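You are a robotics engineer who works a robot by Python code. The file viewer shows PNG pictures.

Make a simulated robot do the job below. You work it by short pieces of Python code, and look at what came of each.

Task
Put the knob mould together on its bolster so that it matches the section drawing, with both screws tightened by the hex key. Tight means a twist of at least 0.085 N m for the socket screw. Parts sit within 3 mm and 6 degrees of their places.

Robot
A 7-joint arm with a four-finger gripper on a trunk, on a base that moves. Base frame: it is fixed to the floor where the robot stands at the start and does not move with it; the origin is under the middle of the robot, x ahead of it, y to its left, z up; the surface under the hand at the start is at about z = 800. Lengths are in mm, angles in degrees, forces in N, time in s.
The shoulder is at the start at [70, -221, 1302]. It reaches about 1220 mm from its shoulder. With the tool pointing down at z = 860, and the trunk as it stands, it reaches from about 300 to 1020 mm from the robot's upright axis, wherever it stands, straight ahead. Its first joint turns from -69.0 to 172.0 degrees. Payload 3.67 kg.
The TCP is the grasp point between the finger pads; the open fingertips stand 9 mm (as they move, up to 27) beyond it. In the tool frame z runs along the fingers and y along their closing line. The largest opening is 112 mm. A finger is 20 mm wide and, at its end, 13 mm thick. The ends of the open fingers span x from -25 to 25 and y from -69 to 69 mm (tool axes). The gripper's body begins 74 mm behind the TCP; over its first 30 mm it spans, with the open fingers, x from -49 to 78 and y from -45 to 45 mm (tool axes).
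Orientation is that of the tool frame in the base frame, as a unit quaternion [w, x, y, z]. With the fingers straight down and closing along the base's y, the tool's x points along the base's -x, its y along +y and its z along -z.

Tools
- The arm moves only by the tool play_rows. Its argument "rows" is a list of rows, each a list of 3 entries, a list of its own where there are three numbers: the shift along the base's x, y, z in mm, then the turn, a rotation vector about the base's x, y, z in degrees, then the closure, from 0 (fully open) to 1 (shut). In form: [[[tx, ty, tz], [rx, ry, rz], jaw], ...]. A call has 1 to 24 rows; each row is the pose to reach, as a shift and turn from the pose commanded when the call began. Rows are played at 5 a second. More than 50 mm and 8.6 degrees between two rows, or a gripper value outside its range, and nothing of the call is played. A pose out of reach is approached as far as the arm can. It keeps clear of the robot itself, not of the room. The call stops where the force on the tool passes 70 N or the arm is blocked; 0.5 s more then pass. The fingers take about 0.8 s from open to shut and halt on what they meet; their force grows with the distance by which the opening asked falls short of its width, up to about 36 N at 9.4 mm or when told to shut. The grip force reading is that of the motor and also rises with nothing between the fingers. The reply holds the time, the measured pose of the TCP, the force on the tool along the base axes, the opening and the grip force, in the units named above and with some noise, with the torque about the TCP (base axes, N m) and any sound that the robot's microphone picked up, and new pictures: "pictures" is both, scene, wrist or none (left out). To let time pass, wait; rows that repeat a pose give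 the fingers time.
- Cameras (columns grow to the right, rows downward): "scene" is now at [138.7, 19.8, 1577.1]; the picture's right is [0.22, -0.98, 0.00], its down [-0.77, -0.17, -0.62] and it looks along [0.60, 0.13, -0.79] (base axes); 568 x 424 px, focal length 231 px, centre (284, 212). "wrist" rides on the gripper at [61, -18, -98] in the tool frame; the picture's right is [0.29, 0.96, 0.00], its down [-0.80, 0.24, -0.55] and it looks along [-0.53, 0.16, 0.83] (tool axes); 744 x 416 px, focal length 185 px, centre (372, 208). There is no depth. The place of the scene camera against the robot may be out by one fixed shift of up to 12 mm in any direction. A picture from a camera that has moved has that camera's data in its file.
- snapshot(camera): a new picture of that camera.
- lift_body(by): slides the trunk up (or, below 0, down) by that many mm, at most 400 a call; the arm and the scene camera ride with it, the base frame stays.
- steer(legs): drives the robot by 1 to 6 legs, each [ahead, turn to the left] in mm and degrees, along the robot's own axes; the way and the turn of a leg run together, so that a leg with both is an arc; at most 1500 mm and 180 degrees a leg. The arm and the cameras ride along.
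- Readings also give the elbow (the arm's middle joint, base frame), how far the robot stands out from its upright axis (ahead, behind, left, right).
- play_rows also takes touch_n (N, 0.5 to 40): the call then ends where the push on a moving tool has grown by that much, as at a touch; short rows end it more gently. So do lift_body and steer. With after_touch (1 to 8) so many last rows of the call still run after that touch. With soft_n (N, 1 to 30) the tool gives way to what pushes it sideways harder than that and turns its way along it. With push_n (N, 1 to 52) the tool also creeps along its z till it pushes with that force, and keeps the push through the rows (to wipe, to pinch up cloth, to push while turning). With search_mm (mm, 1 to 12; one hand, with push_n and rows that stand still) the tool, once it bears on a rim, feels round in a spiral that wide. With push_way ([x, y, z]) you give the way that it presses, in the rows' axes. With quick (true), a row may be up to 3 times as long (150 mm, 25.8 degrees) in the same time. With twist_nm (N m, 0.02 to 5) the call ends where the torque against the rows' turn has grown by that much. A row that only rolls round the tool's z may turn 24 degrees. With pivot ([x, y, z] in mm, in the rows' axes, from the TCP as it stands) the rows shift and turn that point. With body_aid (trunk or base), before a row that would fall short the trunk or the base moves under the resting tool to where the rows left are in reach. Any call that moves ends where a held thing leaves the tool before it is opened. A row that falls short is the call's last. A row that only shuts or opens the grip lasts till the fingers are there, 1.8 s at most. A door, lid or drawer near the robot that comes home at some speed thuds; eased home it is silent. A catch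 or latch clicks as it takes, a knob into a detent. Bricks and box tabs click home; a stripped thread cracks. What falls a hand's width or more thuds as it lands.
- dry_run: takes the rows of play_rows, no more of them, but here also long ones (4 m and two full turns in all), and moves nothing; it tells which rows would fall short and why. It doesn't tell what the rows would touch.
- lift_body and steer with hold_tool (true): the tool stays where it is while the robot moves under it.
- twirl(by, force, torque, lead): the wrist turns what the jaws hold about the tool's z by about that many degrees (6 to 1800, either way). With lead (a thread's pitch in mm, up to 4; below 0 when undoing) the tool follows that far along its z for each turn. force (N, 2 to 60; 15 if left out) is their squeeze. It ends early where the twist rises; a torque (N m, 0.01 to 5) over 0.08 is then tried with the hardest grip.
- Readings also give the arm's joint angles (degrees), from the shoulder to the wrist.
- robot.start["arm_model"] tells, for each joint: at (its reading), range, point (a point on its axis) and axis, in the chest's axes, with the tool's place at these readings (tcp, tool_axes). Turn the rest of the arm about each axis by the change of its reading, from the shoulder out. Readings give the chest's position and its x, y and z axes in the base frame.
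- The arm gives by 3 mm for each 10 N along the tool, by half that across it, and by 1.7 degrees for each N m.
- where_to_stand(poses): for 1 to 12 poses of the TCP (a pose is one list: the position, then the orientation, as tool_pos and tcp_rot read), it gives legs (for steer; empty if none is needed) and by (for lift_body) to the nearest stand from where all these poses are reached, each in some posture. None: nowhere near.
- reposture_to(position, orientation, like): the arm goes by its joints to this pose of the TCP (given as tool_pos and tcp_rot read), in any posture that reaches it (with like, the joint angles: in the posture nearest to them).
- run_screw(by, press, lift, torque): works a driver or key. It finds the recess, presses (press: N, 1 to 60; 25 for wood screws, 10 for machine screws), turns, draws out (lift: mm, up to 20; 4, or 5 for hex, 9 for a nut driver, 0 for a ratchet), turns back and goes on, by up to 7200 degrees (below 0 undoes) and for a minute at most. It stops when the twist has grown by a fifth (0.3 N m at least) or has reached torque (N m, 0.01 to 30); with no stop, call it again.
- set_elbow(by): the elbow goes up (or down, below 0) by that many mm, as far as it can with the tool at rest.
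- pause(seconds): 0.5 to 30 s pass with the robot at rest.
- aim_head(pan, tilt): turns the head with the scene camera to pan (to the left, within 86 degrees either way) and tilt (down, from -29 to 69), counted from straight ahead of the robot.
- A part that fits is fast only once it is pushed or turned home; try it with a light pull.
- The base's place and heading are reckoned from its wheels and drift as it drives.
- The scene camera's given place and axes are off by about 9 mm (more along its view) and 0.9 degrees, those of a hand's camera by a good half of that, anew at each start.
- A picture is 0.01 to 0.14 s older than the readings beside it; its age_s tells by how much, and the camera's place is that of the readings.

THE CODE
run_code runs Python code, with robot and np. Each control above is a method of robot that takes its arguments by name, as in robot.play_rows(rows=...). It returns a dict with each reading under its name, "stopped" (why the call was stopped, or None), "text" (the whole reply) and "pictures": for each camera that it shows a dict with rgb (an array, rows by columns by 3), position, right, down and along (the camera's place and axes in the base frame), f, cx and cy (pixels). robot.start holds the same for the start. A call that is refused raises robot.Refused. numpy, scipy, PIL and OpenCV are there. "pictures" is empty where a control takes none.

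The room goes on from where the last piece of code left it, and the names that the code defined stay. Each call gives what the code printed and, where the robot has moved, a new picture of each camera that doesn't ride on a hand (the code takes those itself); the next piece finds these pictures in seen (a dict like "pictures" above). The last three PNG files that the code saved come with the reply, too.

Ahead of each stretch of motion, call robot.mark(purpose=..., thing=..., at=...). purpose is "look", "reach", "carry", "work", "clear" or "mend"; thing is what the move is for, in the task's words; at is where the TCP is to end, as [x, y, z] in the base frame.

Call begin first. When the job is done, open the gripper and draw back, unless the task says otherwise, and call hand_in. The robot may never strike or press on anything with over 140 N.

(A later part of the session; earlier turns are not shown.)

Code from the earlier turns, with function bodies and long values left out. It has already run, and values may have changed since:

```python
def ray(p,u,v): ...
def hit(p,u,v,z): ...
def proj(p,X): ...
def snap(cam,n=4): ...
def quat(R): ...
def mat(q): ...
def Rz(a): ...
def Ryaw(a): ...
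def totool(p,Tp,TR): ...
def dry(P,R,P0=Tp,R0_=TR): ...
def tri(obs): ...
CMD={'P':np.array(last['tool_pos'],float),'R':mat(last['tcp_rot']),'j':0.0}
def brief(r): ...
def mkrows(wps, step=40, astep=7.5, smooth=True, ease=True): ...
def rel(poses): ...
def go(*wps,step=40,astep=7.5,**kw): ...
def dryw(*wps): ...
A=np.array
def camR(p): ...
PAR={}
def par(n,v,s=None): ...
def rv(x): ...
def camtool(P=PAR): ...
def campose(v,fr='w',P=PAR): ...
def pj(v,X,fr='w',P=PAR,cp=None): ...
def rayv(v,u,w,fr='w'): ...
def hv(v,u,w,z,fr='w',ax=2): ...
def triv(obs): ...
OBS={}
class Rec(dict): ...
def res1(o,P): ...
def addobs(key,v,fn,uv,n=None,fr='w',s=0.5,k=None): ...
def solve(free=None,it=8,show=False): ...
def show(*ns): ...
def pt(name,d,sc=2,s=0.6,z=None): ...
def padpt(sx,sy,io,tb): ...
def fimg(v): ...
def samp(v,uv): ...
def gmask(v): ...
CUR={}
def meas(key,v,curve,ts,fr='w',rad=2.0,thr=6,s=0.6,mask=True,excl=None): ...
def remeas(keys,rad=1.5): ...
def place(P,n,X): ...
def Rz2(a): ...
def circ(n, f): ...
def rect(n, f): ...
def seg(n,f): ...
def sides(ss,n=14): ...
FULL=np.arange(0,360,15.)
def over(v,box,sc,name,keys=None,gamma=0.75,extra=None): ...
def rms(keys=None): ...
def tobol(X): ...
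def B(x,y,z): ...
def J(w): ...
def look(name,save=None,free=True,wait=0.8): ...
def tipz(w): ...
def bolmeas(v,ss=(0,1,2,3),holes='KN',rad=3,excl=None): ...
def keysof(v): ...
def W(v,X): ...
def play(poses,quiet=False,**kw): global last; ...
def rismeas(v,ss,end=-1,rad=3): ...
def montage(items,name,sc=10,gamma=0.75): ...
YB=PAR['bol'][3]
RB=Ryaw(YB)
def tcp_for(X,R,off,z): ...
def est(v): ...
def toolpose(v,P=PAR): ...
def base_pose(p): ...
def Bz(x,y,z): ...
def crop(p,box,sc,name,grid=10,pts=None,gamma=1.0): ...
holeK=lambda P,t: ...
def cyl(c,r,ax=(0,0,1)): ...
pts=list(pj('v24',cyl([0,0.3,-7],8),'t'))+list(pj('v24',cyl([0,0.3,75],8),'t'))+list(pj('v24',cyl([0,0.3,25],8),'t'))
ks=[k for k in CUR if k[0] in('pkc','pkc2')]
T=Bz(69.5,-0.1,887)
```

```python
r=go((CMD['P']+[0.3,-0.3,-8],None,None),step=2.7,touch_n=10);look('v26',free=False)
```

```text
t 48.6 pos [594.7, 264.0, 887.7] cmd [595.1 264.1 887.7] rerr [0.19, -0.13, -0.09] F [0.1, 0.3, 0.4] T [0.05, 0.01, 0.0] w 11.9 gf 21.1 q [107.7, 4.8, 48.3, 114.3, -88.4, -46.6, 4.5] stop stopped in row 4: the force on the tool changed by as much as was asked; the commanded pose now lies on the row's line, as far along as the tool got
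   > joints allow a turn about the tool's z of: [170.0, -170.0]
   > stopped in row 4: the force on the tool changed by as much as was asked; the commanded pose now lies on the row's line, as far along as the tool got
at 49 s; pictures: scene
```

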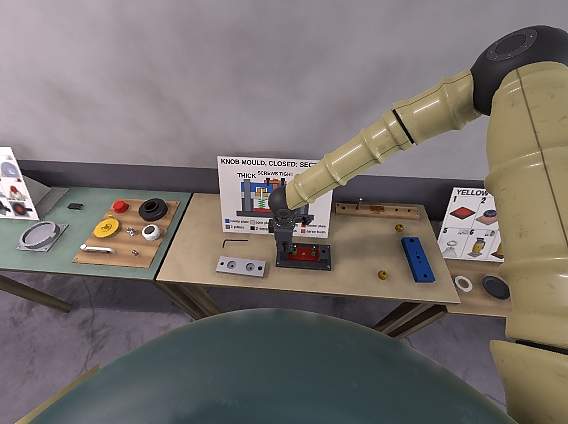

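```python
CVAR=A([0.03,0.03,0.5])
_play=play
def play(poses,quiet=False,**kw):
    global CVAR
    P0=CMD['P'].copy();r=_play(poses,quiet=True,**kw)
    if r['stopped'] and "on the row's line" in r['stopped'] and 'push_n' not in kw: CVAR=np.maximum(CVAR,[0.03,0.03,0.5])
    elif r['stopped'] or 'push_n' in kw or 'soft_n' in kw: CVAR=A([.6,.6,.6])
    elif np.linalg.norm(CMD['P']-P0)>20 and np.linalg.norm(r['wrist_force'][:2])<2 and 'touch_n' not in kw:
        K=CVAR/(CVAR+0.55);CMD['P']=CMD['P']+K*(A(r['tool_pos'])-CMD['P']);CVAR=CVAR*(1-K)
    if not quiet: brief(r)
    return r
def chain(*parts):
    c0=dict(CMD);ps=[]
    for wps,kw in parts:
        ps+=mkrows(wps,**kw);CMD['P'],CMD['R'],CMD['j']=ps[-1]
    CMD.update(c0);return ps
robot.mark(purpose='clear',thing='thick pillar',at=(CMD['P']+[0,0,50]).tolist())
go((None,None,J(30)),quiet=True);look('v27')
G=tcp_for(PAR['pnT'],RB,[15,0,0],877.5)
robot.mark(purpose='reach',thing='thin pillar',at=G.tolist())
go((CMD['P']+[0,0,36],None,None),(Bz(60,-4,940),None,None),(Bz(-125,-80,950),None,None),(Bz(-185,-170,945),None,None),(G+[0,0,48],None,None));look('v28','a.png')
montage([('v27',(350,150,410,240)),('v28',(350,120,410,190),[pj('v28',PAR['pnT'])])],'b.png',sc=10)
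```

```text
t 52.0 pos [912.1, 102.9, 924.7] cmd [913.6 101.7 925.1] rerr [0.22, 0.13, -0.09] F [-0.7, -0.1, -0.1] T [0.0, 0.0, 0.01] w 29.4 gf 0.0 q [106.2, 26.3, 46.7, 91.0, -72.7, -54.9, -44.3] stop None
   > joints allow a turn about the tool's z of: [280.0, -130.0]
at 52 s; pictures: scene, a.png, b.png
```

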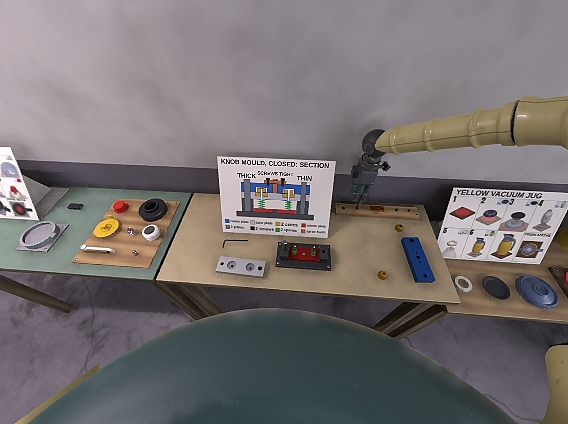

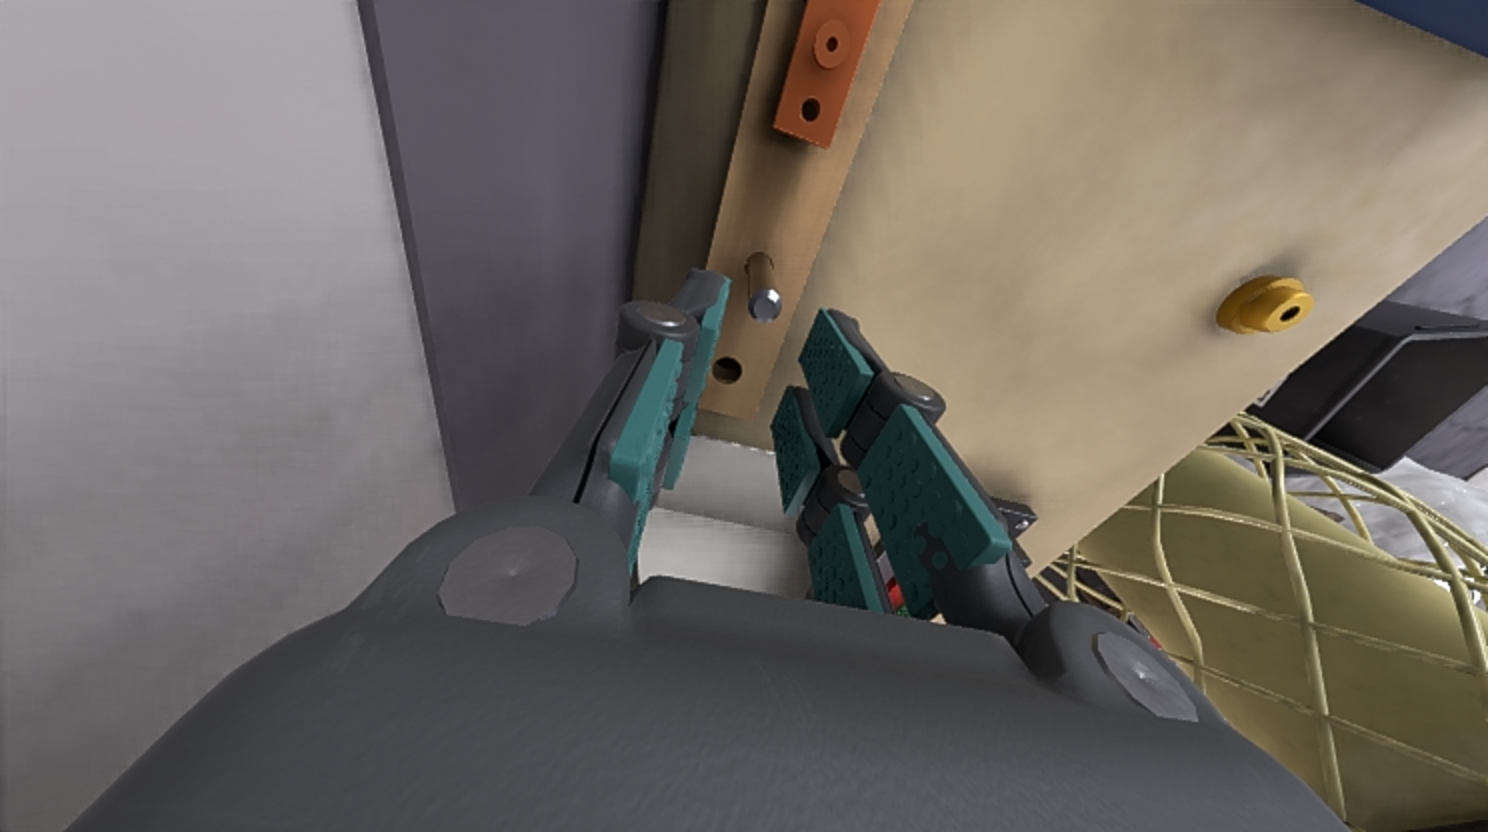

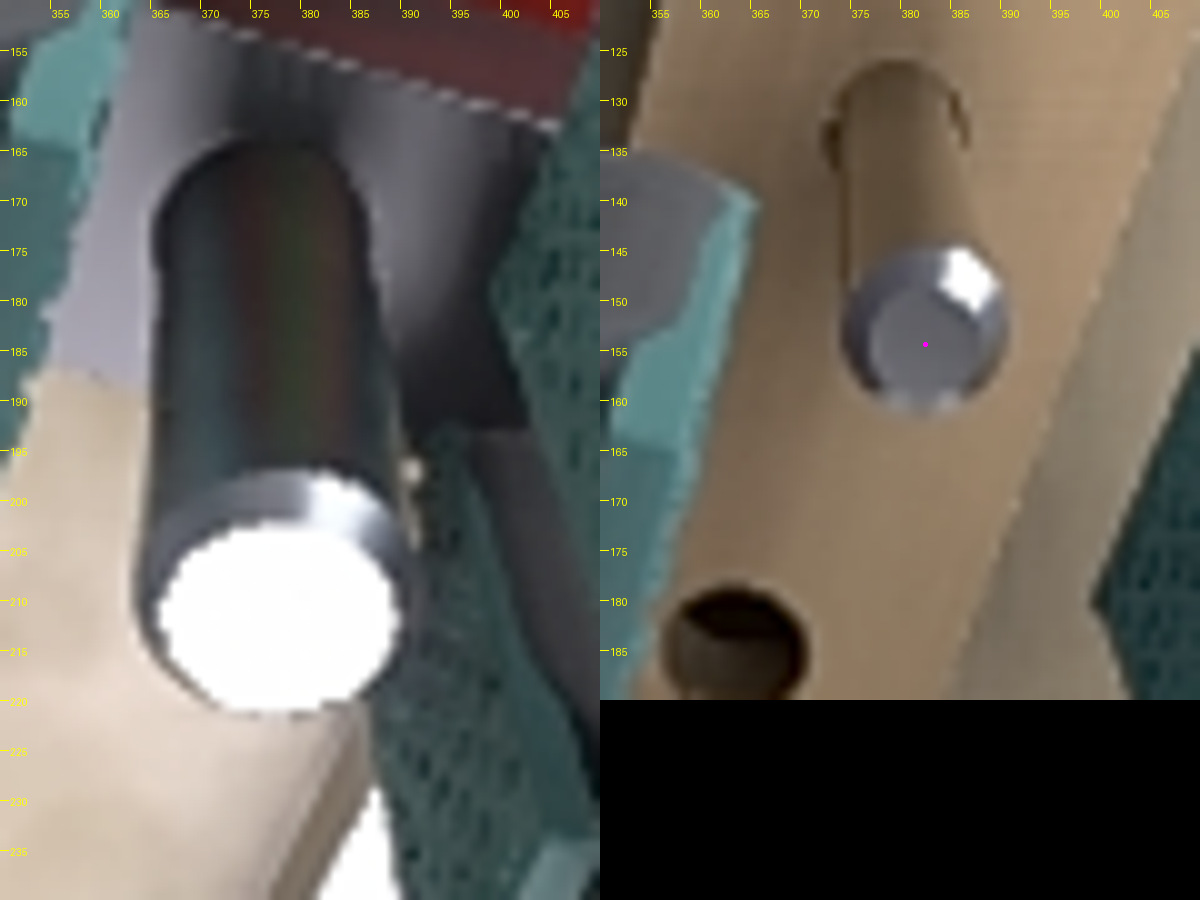

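```python
pt('pnT',dict(v28=(382.5,154.3)),sc=1,s=0.4)
meas(('rkK','v28'),'v28',circ('rkK',lambda P:(0,0,0,P['rkr'][0])),FULL,rad=2,thr=10)
pt('pCo2',dict(v28=(1290,313.5)),s=0.7)
go((G,None,None),step=25,quiet=True); r=go((None,None,J(4)));look('v29',free=True)
T=tcp_for(B(-70,0,0),RB,[15,0,0],886)
robot.mark(purpose='carry',thing='thin pillar',at=T.tolist())
if 10<r['grip_width']<14:
    play(chain(([(G+[0,0,32],None,None)],dict(step=16,ease=False)),([(Bz(-202,-218,922),None,None),(Bz(-170,-120,940),None,None),(Bz(-62,-4,945),None,None),(T+[0,0,46],None,None)],{})));look('v30','a.png')
    v='v30';bolmeas(v,(1,2,3),'');solve(['@v30']);remeas(keysof(v),1.5);solve();est(v)
    holeN=circ('bol',lambda P:(-P['bolD'][4],0,P['bolD'][3],P['bolD'][6]))
    pts=list(pj(v,cyl([15,0,-8.5],6),'t'))+list(pj(v,cyl([15,0,73],6),'t'))
    montage([(v,(360,120,410,210),list(pj(v,holeN(PAR,FULL)))),(v,(360,120,410,210),pts),(v,(360,120,410,210))],'b.png',sc=11,gamma=0.55)
```

```text
t 54.1 pos [914.2, 102.0, 877.6] cmd [913.6 101.7 877.6] rerr [0.32, 0.06, -0.09] F [-1.0, -0.3, 1.5] T [0.02, 0.01, 0.03] w 12.1 gf 22.4 q [102.8, 25.3, 45.6, 89.1, -74.4, -52.1, -43.9] stop None
   > mean force: [-0.11, 0.11, 0.26]
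   > joints allow a turn about the tool's z of: [290.0, -130.0]
t 56.7 pos [644.4, 150.9, 930.6] cmd [644.  149.6 931.7] rerr [0.16, 0.03, -0.09] F [0.3, 0.1, -0.1] T [-0.02, 0.0, -0.03] w 12.1 gf 22.4 q [113.4, 18.9, 44.5, 122.3, -88.8, -47.1, -4.0] stop None
   > joints allow a turn about the tool's z of: [240.0, -160.0]
v30 tp [ 0.4  1.3 -1.1] [0.16, 0.03, -0.09] cam [ 1.2  0.  -0.3] [0.2, -0.06, -0.04] fit [ 0.3  0.3 -0.3] [0.09, -0.0, 0.02]
at 57 s; pictures: scene, a.png, b.png
```

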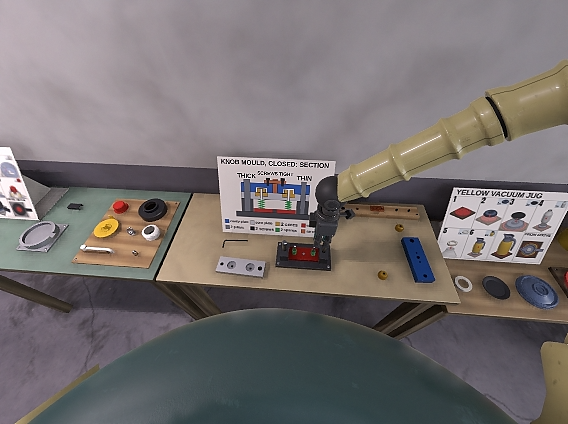

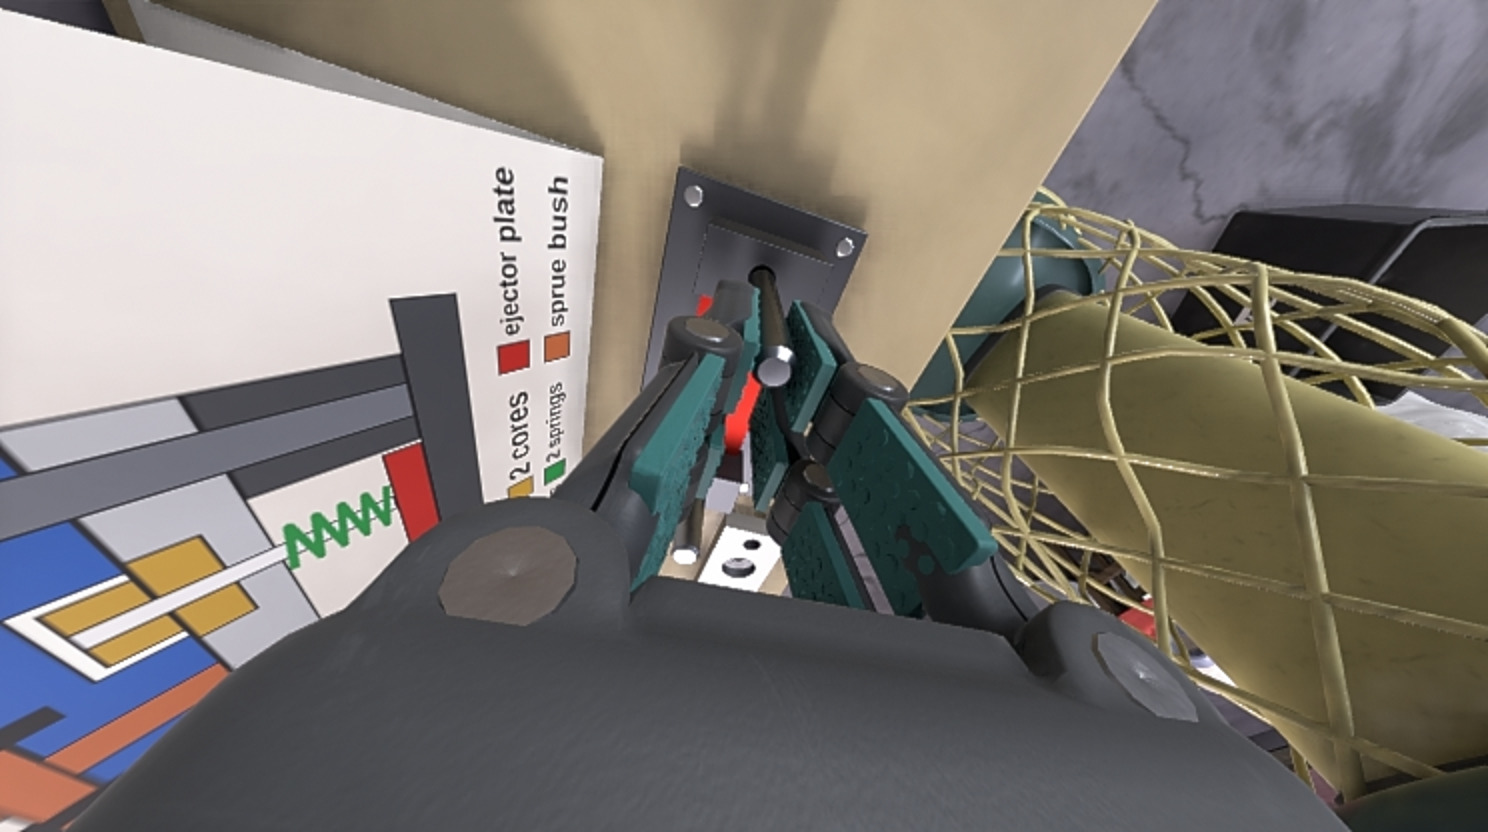

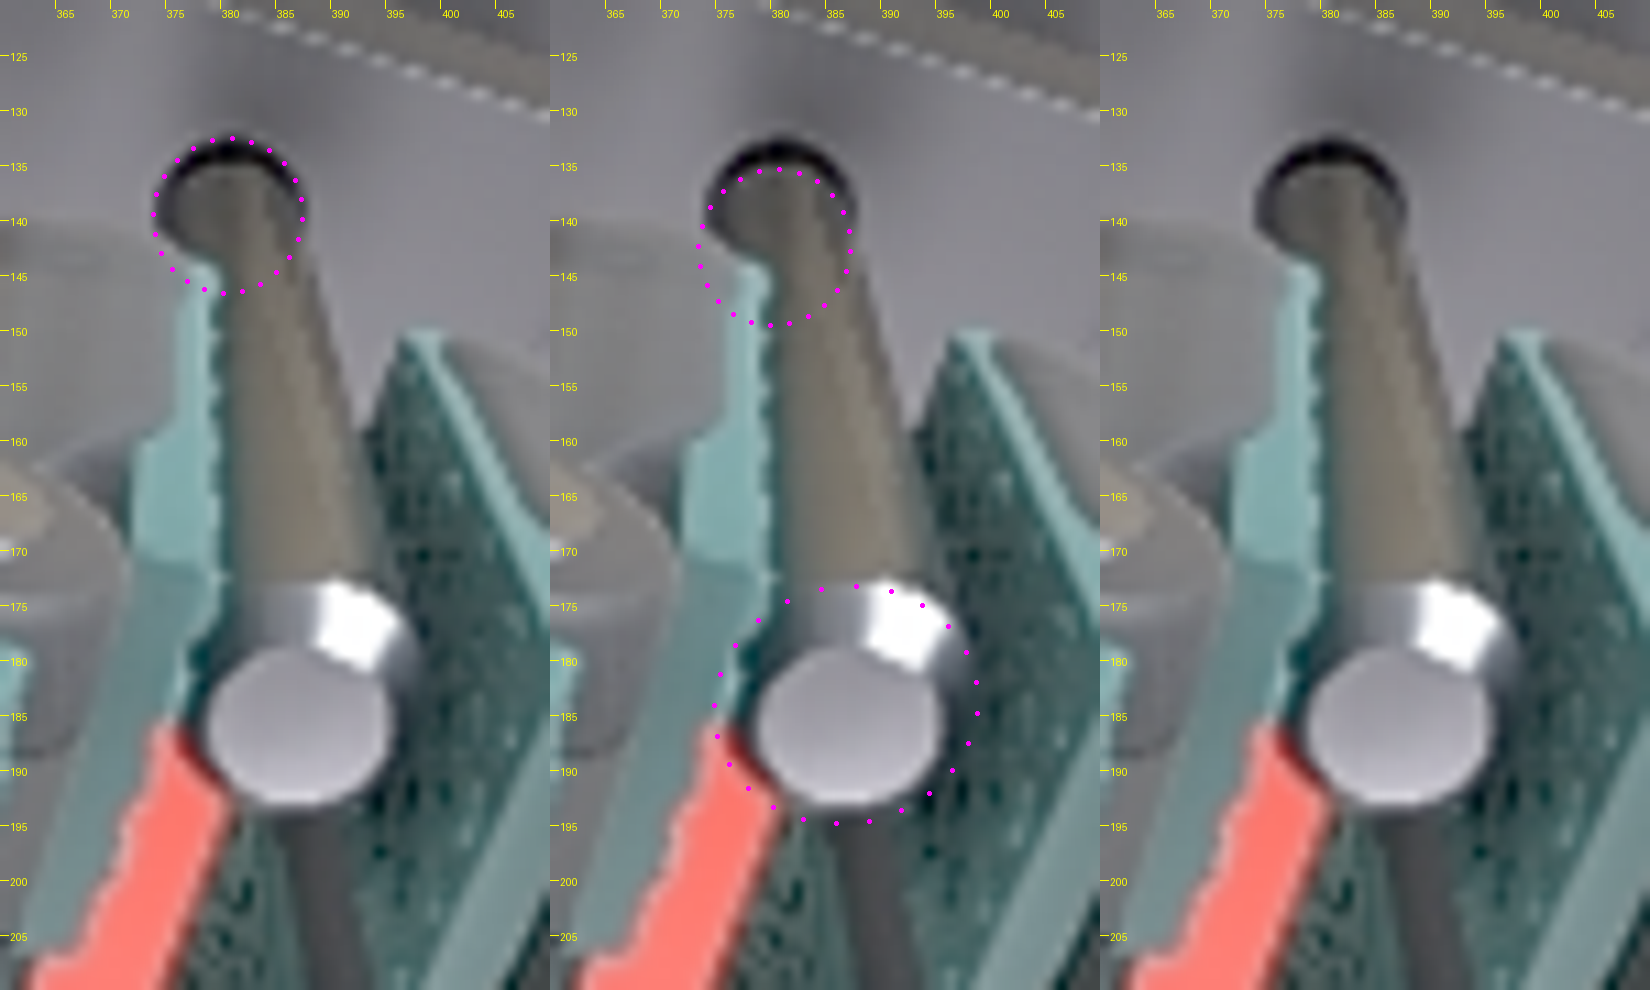

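```python
T=A([CMD['P'][0]-0.1,CMD['P'][1]-0.2,881])
r=go((T,None,None),step=5,touch_n=10);look('v31','a.png',free=False)
# core plate: local +x to the thick hole
c_=(PAR['pCPk']+PAR['pCPn'])/2;d=PAR['pCPk']-PAR['pCPn']
par('cp',[c_[0],c_[1],815.5,np.degrees(np.arctan2(d[1],d[0]))],[5,5,2,5]);par('cpD',[85,28,8.3,6.3,15],[1,2,1,1,2])
def cpmeas(v,n,fr='w',ss=(0,1,2,3),which='KNab',rad=2.5,excl=None):
    ks=[]
    def m(k,cv,ts,thr=10): meas((n+k,v),v,cv,ts,fr,rad=rad,thr=thr,excl=excl);ks.append((n+k,v))
    if len(ss): m('R',rect(n,lambda P:(0,0,0,P['cpD'][0],P['cpD'][1])),sides(ss))
    if 'K' in which: m('K',circ(n,lambda P:(70,0,0,P['cpD'][2])),FULL)
    if 'N' in which: m('N',circ(n,lambda P:(-70,0,0,P['cpD'][3])),FULL)
    if 'a' in which: m('a',circ(n,lambda P:(34,0,0,P['cpD'][4])),FULL)
    if 'b' in which: m('b',circ(n,lambda P:(-34,0,0,P['cpD'][4])),FULL)
    return ks
ks=cpmeas('v1','cp')+cpmeas('v2','cp')
solve(['cp','cpD']);remeas(ks,1.5);solve();show('cp','cpD');rms(ks)
ya=PAR['cp'][3];c_=PAR['cp'][:2]
for a0,a1 in((ya+180,YB+180),(ya+180,YB-180),(ya,YB),(ya+360,YB)):
    w=[(CMD['P']+[0,0,60],None,0)]+[([*c_,920],Ryaw(a),0) for a in np.linspace(YB,a0,3)[1:]]+[([*c_,828],None,0),([*c_,900],None,0),(Bz(120,70,950),Ryaw((a0+a1)/2),0),(Bz(0,0,950),Ryaw(a1),0),(Bz(0,0,878),None,0)]
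    print(a0,a1,dryw(*w))
```

```text
t 59.5 pos [643.8, 148.9, 888.8] cmd [643.9 149.4 888.8] rerr [0.25, -0.03, -0.09] F [0.6, -0.2, 1.0] T [-0.03, -0.03, 0.0] w 12.1 gf 22.1 q [110.0, 17.2, 42.3, 120.5, -93.1, -44.9, -1.4] stop stopped in row 12: the force on the tool changed by as much as was asked; the commanded pose now lies on the row's line, as far along as the tool got
   > joints allow a turn about the tool's z of: [170.0, -170.0]
   > stopped in row 12: the force on the tool changed by as much as was asked; the commanded pose now lies on the row's line, as far along as the tool got
cp [477.72, 380.08, 816.87, -69.81] +- [0.44, 0.39, 0.93, 0.11]
cpD [85.26, 29.12, 7.99, 5.75, 16.13] +- [0.2, 0.12, 0.13, 0.14, 0.11]
{('cpR', 'v1'): (42, 0.05, 0.16), ('cpK', 'v1'): (16, -0.03, 0.12), ('cpN', 'v1'): (24, -0.06, 0.13), ('cpa', 'v1'): (24, 0.02, 0.13), ('cpb', 'v1'): (24, -0.0, 0.13), ('cpR', 'v2'): (56, -0.03, 0.18), ('cpK', 'v2'): (24, 0.0, 0.12), ('cpN', 'v2'): (24, 0.07, 0.14), ('cpa', 'v2'): (24, -0.12, 0.22), ('cpb', 'v2'): (14, 0.3, 0.56)}
110.18682909111487 293.0958121620064 would fall short: row 7, 8 (row 7: joint 7 at its end (1 is at the shoulder); short by 11.0 mm and 7.0 degrees; another posture of the arm reaches the last pose; with body_aid the robot looks for a place from which the rows are in reach)
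110.18682909111487 -66.90418783799362 every row is in reach
-69.81317090888513 113.09581216200638 would fall short: row 3, 5 (row 3: joint 6, 7 at its end (1 is at the shoulder); short by 1.0 mm and 7.0 degrees; another posture of the arm reaches the last pose; with body_aid the robot looks for a place from which the rows are in reach)
290.1868290911149 113.09581216200638 every row is in reach
at 60 s; pictures: scene, a.png
```

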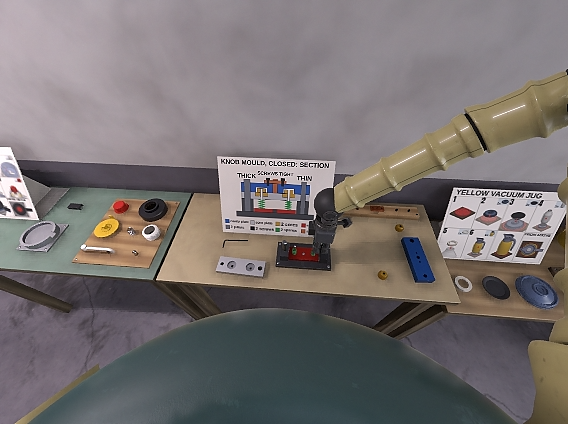

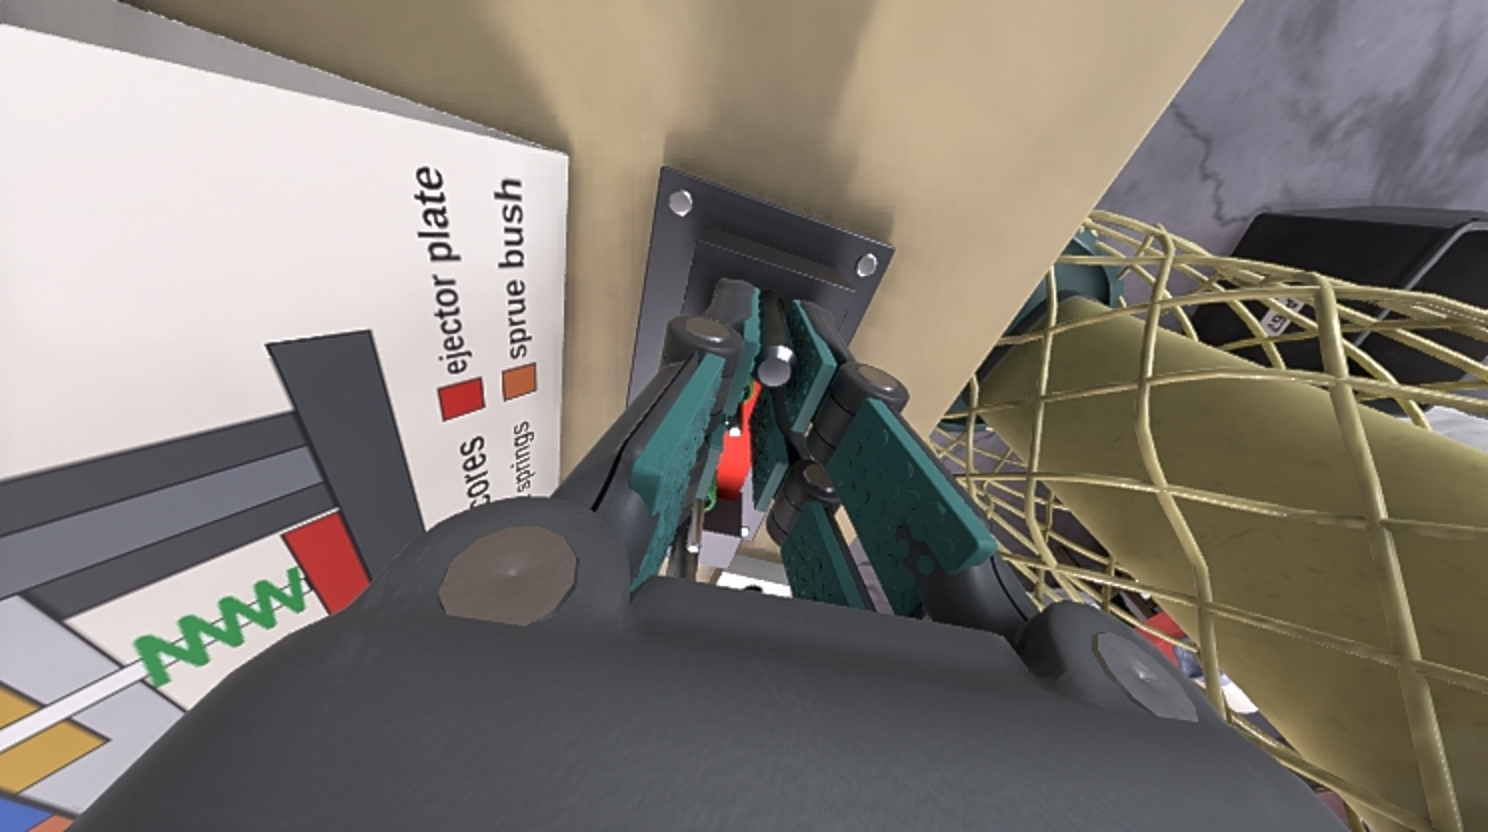

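```python
robot.mark(purpose='clear',thing='thin pillar',at=(CMD['P']+[0,0,50]).tolist())
go((None,None,J(30)),quiet=True);look('v32')
ya=PAR['cp'][3]+360;G=A([*PAR['cp'][:2],827.]);print(tobol(G))
robot.mark(purpose='reach',thing='core plate',at=G.tolist())
go((CMD['P']+[0,0,42],None,None),(Bz(-45,4,945),Ryaw(YB+8),J(36)),(Bz(90,35,945),Ryaw(205),J(60)),(Bz(190,58,915),Ryaw(270),J(76)),(G+[0,0,45],Ryaw(ya),None),astep=8.4);look('v33','a.png')
ks=cpmeas('v33','cp',rad=3);solve(['cp','@v33']);remeas(ks,1.5);solve();show('cp','cpD','cam');rms(ks);est('v33')
```

```text
[222.4  62.4  27.8]
t 66.0 pos [478.3, 380.5, 871.0] cmd [477.8 380.1 871.5] rerr [-0.13, -0.19, -0.14] F [-0.4, 0.0, 0.3] T [-0.01, 0.03, -0.03] w 76.1 gf 0.0 q [101.4, -9.1, 56.1, 108.1, -89.6, -53.0, -161.0] stop None
   > joints allow a turn about the tool's z of: [330.0, -10.0]
cp [477.84, 380.02, 816.87, -69.83] +- [0.35, 0.32, 0.84, 0.1]
cpD [85.19, 29.08, 8.06, 6.21, 16.2] +- [0.11, 0.08, 0.1, 0.07, 0.06]
cam [-8.49, -1.08, 5.46, -0.04, 0.13, -0.12] +- [0.3, 0.21, 0.76, 0.06, 0.08, 0.07]
{('cpR', 'v33'): (56, 0.02, 0.17), ('cpK', 'v33'): (24, -0.07, 0.13), ('cpN', 'v33'): (24, -0.17, 0.25), ('cpa', 'v33'): (24, 0.02, 0.12), ('cpb', 'v33'): (24, -0.1, 0.18)}
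v33 tp [ 0.5  0.4 -0.5] [-0.13, -0.19, -0.14] cam [ 0.8 -2.1 -0.7] [-0.1, -0.26, -0.27] fit [ 0.2 -0.2 -0.2] [-0.12, -0.13, -0.05]
at 66 s; pictures: scene, a.png
```

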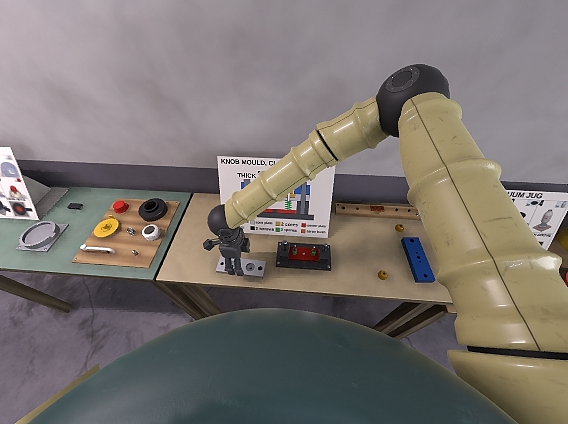

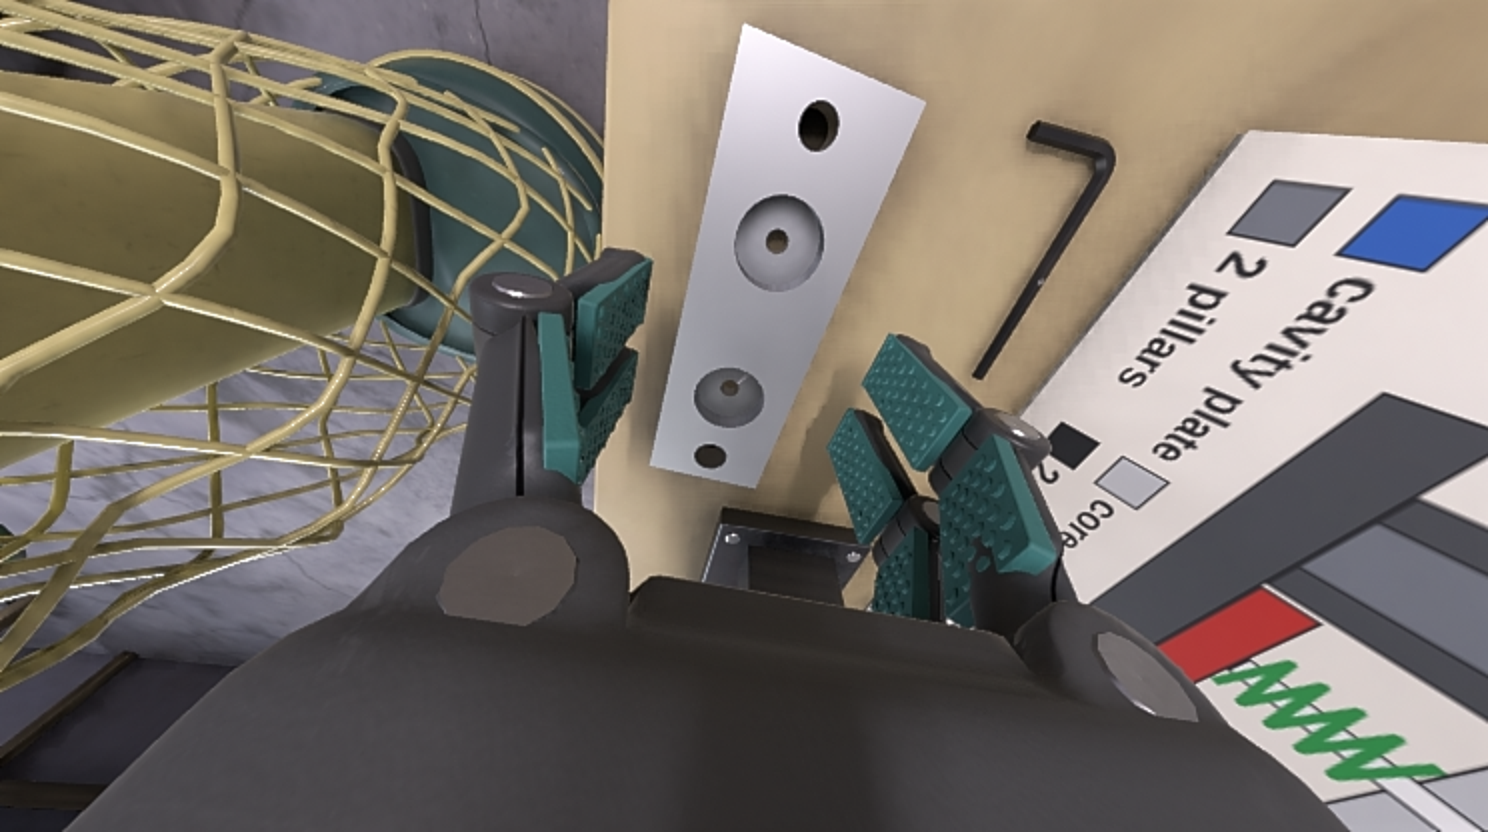

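```python
G=A([477.7,380.1,827.])
go((G,None,None),step=25,quiet=True);look('v34'); r=go((None,None,J(47)));look('v35')
robot.mark(purpose='carry',thing='core plate',at=Bz(0,0,877).tolist())
if 55<r['grip_width']<61:
    go((G+[0,0,30],None,None),(Bz(215,58,925),Ryaw(ya-45),None),(Bz(180,50,948),Ryaw(ya-75),None),(Bz(90,25,950),Ryaw(ya-125),None),(Bz(6,1,946),RB,None),(Bz(0,0,936),None,None),astep=8.4);look('v36','a.png')
```

```text
t 68.6 pos [474.5, 378.9, 826.8] cmd [477.7 380.1 826.7] rerr [-0.13, -0.19, -0.24] F [-0.3, 0.2, 0.0] T [0.04, -0.04, -0.02] w 58.0 gf 36.0 q [97.7, -10.7, 52.9, 105.5, -92.9, -51.2, -160.0] stop None
   > mean force: [0.07, -0.21, 0.09]
   > joints allow a turn about the tool's z of: [360.0, -10.0]
t 73.9 pos [621.3, 200.2, 937.1] cmd [622.4 200.  936.3] rerr [0.06, 0.1, -0.09] F [0.0, 0.5, -4.7] T [0.02, 0.0, 0.0] w 58.0 gf 35.4 q [114.7, 11.7, 45.4, 120.2, -84.8, -45.1, -1.1] stop None
   > joints allow a turn about the tool's z of: [210.0, -170.0]
at 74 s; pictures: scene, a.png
```

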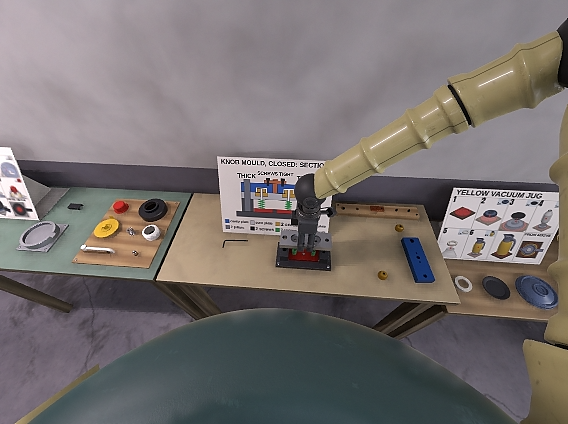

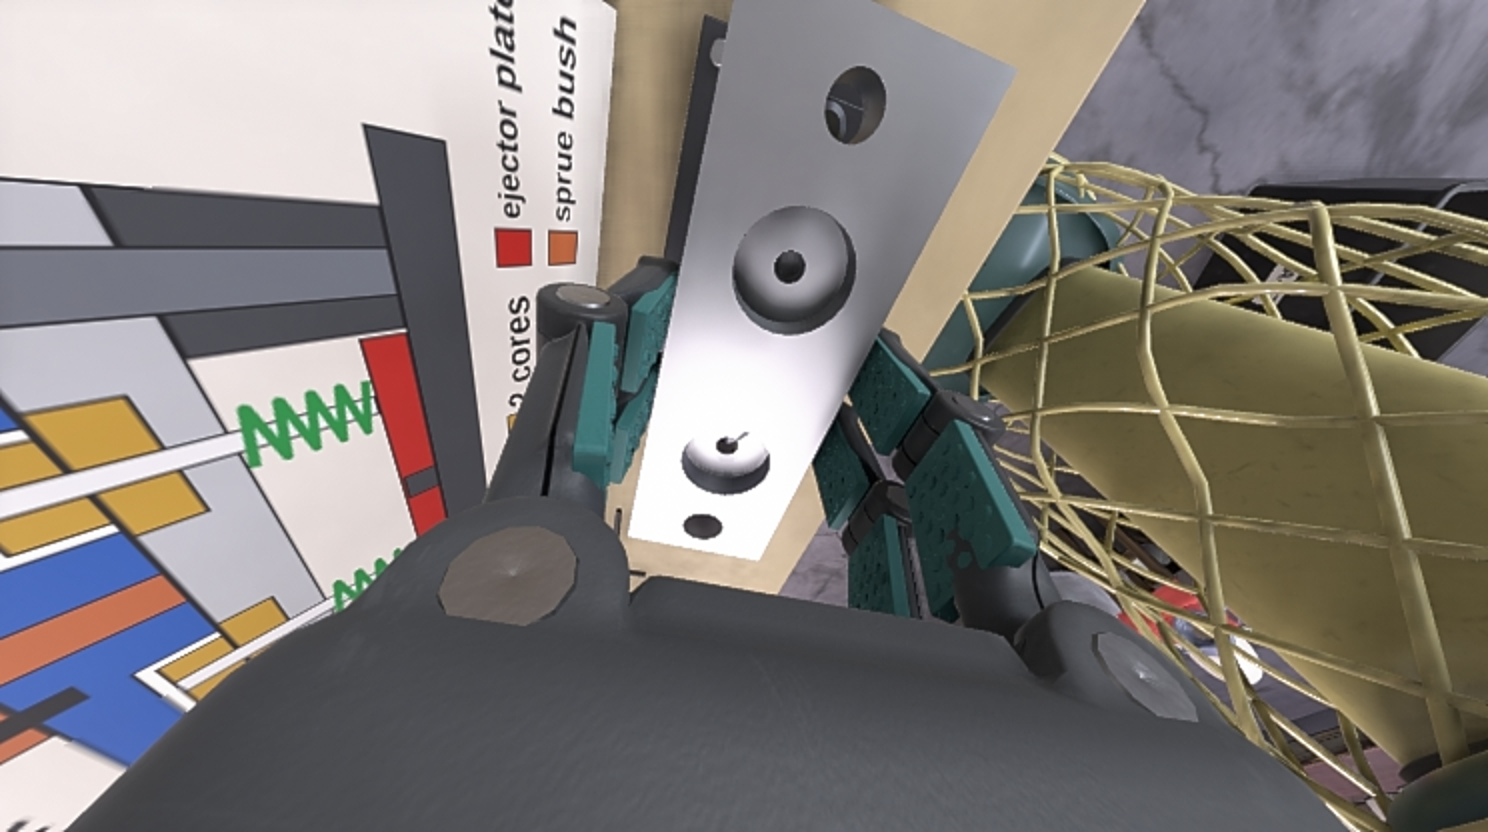

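```python
v='v36'
par('cpT',[0,0,10,180,0,0],[5,5,5,3,2,2])
ks=cpmeas(v,'cpT','t',rad=3);solve(['cpT']);remeas(ks,1.5);solve(['cpT']);show('cpT');rms(ks)
addobs(('pDr',v),v,lambda P:P['pDr'],[308.3,4.5],s=1)
meas(('bolR',v),v,rect('bol',lambda P:(0,0,P['bolD'][2],P['bolD'][0],P['bolD'][1])),np.r_[np.linspace(2.88,2.98,5),np.linspace(3.03,3.5,14)],rad=2.5,thr=15)
solve(['@'+v]);est(v)
for x in(70,0,-70): print(np.round(tobol(W(v,place(PAR,'cpT',A([x,0,18.])))),2).tolist())
pts=list(pj(v,cyl(Bz(-70,0,900),4)))+list(pj(v,cyl(Bz(-70,0,898),6)))
montage([(v,(400,25,450,85),pts),(v,(400,25,450,85))],'b.png',sc=12,gamma=0.55)
```

```text
cpT [0.12, 0.15, 9.64, 179.95, -0.09, 0.19] +- [0.06, 0.06, 0.11, 0.06, 0.43, 0.11]
{('cpTR', 'v36'): (32, 0.07, 0.2), ('cpTK', 'v36'): (24, -0.09, 0.14), ('cpTN', 'v36'): (24, 0.47, 0.57), ('cpTa', 'v36'): (19, -0.21, 0.29), ('cpTb', 'v36'): (24, 0.17, 0.26)}
v36 tp [-1.1  0.2  0.8] [0.06, 0.1, -0.09] cam [-0.4 -0.7  1.4] [0.07, 0.12, -0.29] fit [ 0.1 -0.1  0.6] [0.03, -0.03, -0.09]
[69.7, 0.12, 109.85]
[-0.3, 0.16, 110.06]
[-70.3, 0.2, 110.28]
at 74 s; pictures: b.png
```

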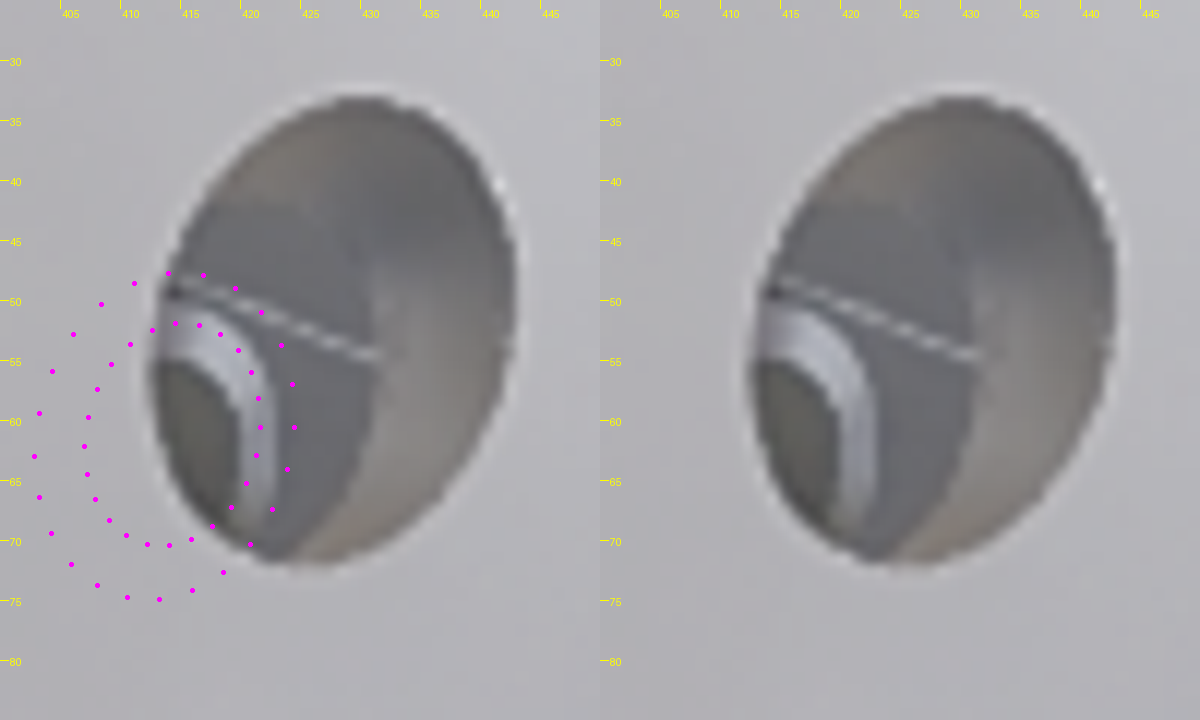

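```python
d=Rz2(YB)@A([0.7,-0.3,0]);T=CMD['P']+d
r=go(([T[0],T[1],931],None,None),([T[0],T[1],870],None,None),step=5,touch_n=14);look('v37','a.png',free=False)
```

```text
t 77.6 pos [623.1, 198.5, 877.1] cmd [622.4 200.8 877.1] rerr [0.06, 0.1, 0.0] F [-0.2, -0.1, -1.4] T [0.24, 0.03, 0.05] w 58.0 gf 35.7 q [109.8, 9.3, 42.3, 117.5, -90.5, -42.3, 2.1] stop stopped in row 15: the force on the tool changed by as much as was asked; the commanded pose now lies on the row's line, as far along as the tool got
   > joints allow a turn about the tool's z of: [170.0, -170.0]
   > stopped in row 15: the force on the tool changed by as much as was asked; the commanded pose now lies on the row's line, as far along as the tool got
at 78 s; pictures: scene, a.png
```

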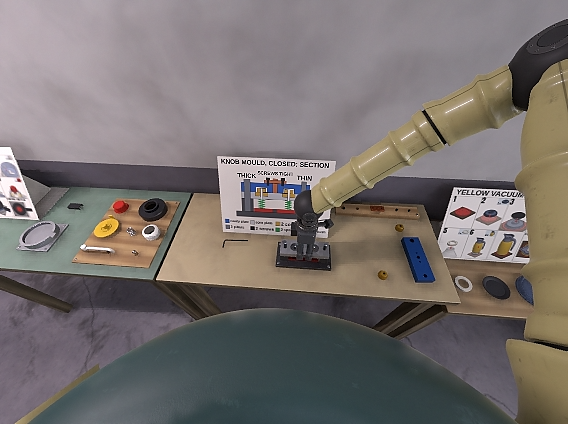

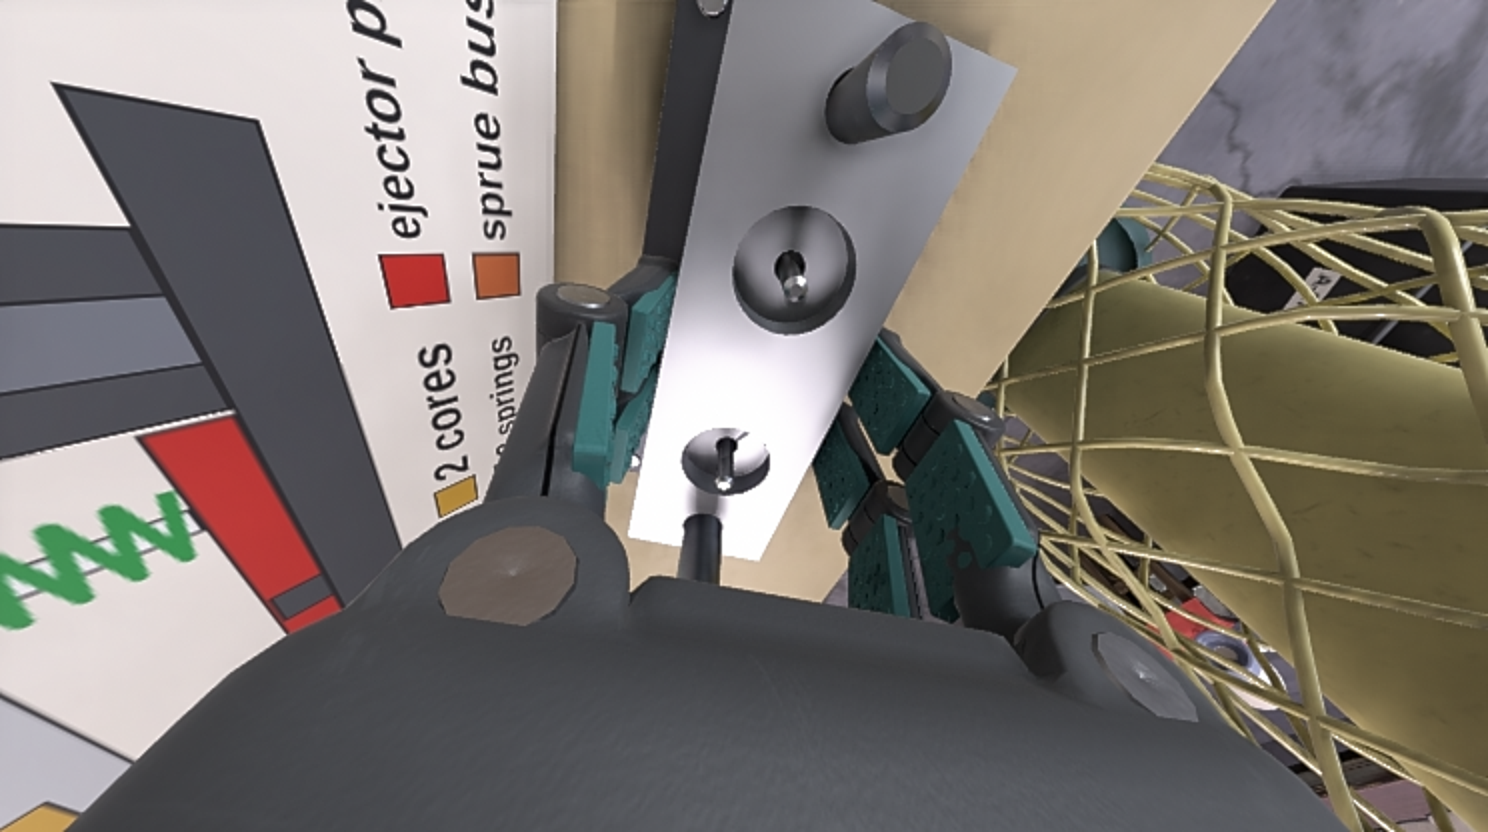

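```python
robot.mark(purpose='clear',thing='core plate',at=(CMD['P']+[0,0,60]).tolist())
go((None,None,J(70)));look('v38')
par('coD',[11.5,3.6,16,9,18],[1,1,1,2,2])
par('co2',[*PAR['pCo2'][:2],799.3,0],[5,5,.7,.01]);x=hv('v5',457/2,128/2,817.5);par('co1',[x[0],x[1],799.3,0],[5,5,.7,.01])
def comeas(v,n,fr='w',rad=2.5,which='THFB'):
    ks=[]
    c=campose(v,fr)[0]-PAR[n][:3];az=np.degrees(np.arctan2(c[1],c[0]))-PAR[n][3];sg=1 if fr=='w' else -1
    def m(k,cv,ts,thr=8): meas((n+k,v),v,cv,ts,fr,rad=rad,thr=thr);ks.append((n+k,v))
    if 'T' in which: m('T',circ(n,lambda P:(0,0,sg*P['coD'][4],P['coD'][0])),FULL)
    if 'H' in which: m('H',circ(n,lambda P:(0,0,sg*P['coD'][4],P['coD'][1])),FULL,20)
    if 'F' in which: m('F',circ(n,lambda P:(0,0,sg*P['coD'][3],P['coD'][2])),az+np.arange(-110,111,12.))
    if 'B' in which: m('B',circ(n,lambda P:(0,0,0,P['coD'][2])),az+np.arange(-75,76,12.))
    return ks
ks=[]
for v in('v5','v6'): ks+=comeas(v,'co1',rad=3)+comeas(v,'co2',rad=3)
for v in('v22','v28'): ks+=comeas(v,'co2')
solve(['co1','co2','coD']);remeas(ks,2);solve();remeas(ks,1.2);solve();show('co1','co2','coD')
over('v6',(50,0,190,95),7,'a.png',ks);over('v5',(480,30,550,100),10,'b.png',ks)
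print(tobol(PAR['co1'][:3]),tobol(PAR['co2'][:3]))
```

```text
t 78.3 pos [622.1, 200.5, 875.6] cmd [622.4 200.8 877.1] rerr [0.06, 0.1, -0.09] F [-1.0, 0.0, -0.1] T [0.01, 0.02, 0.0] w 69.4 gf 0.1 q [109.8, 9.2, 42.3, 117.5, -90.5, -42.2, 2.2] stop None
   > mean force: [0.17, 0.06, -0.65]
   > joints allow a turn about the tool's z of: [170.0, -170.0]
co1 [915.23, -91.33, 799.32, -0.0] +- [0.56, 0.51, 0.5, 0.01]
co2 [682.45, -78.57, 799.49, 0.0] +- [0.51, 0.41, 0.48, 0.01]
coD [10.07, 4.24, 15.99, 8.62, 19.5] +- [0.05, 0.03, 0.08, 0.12, 0.13]
[-382.8 -155.1    0.3] [-279.8   54.     0.5]
at 78 s; pictures: scene, a.png, b.png
```

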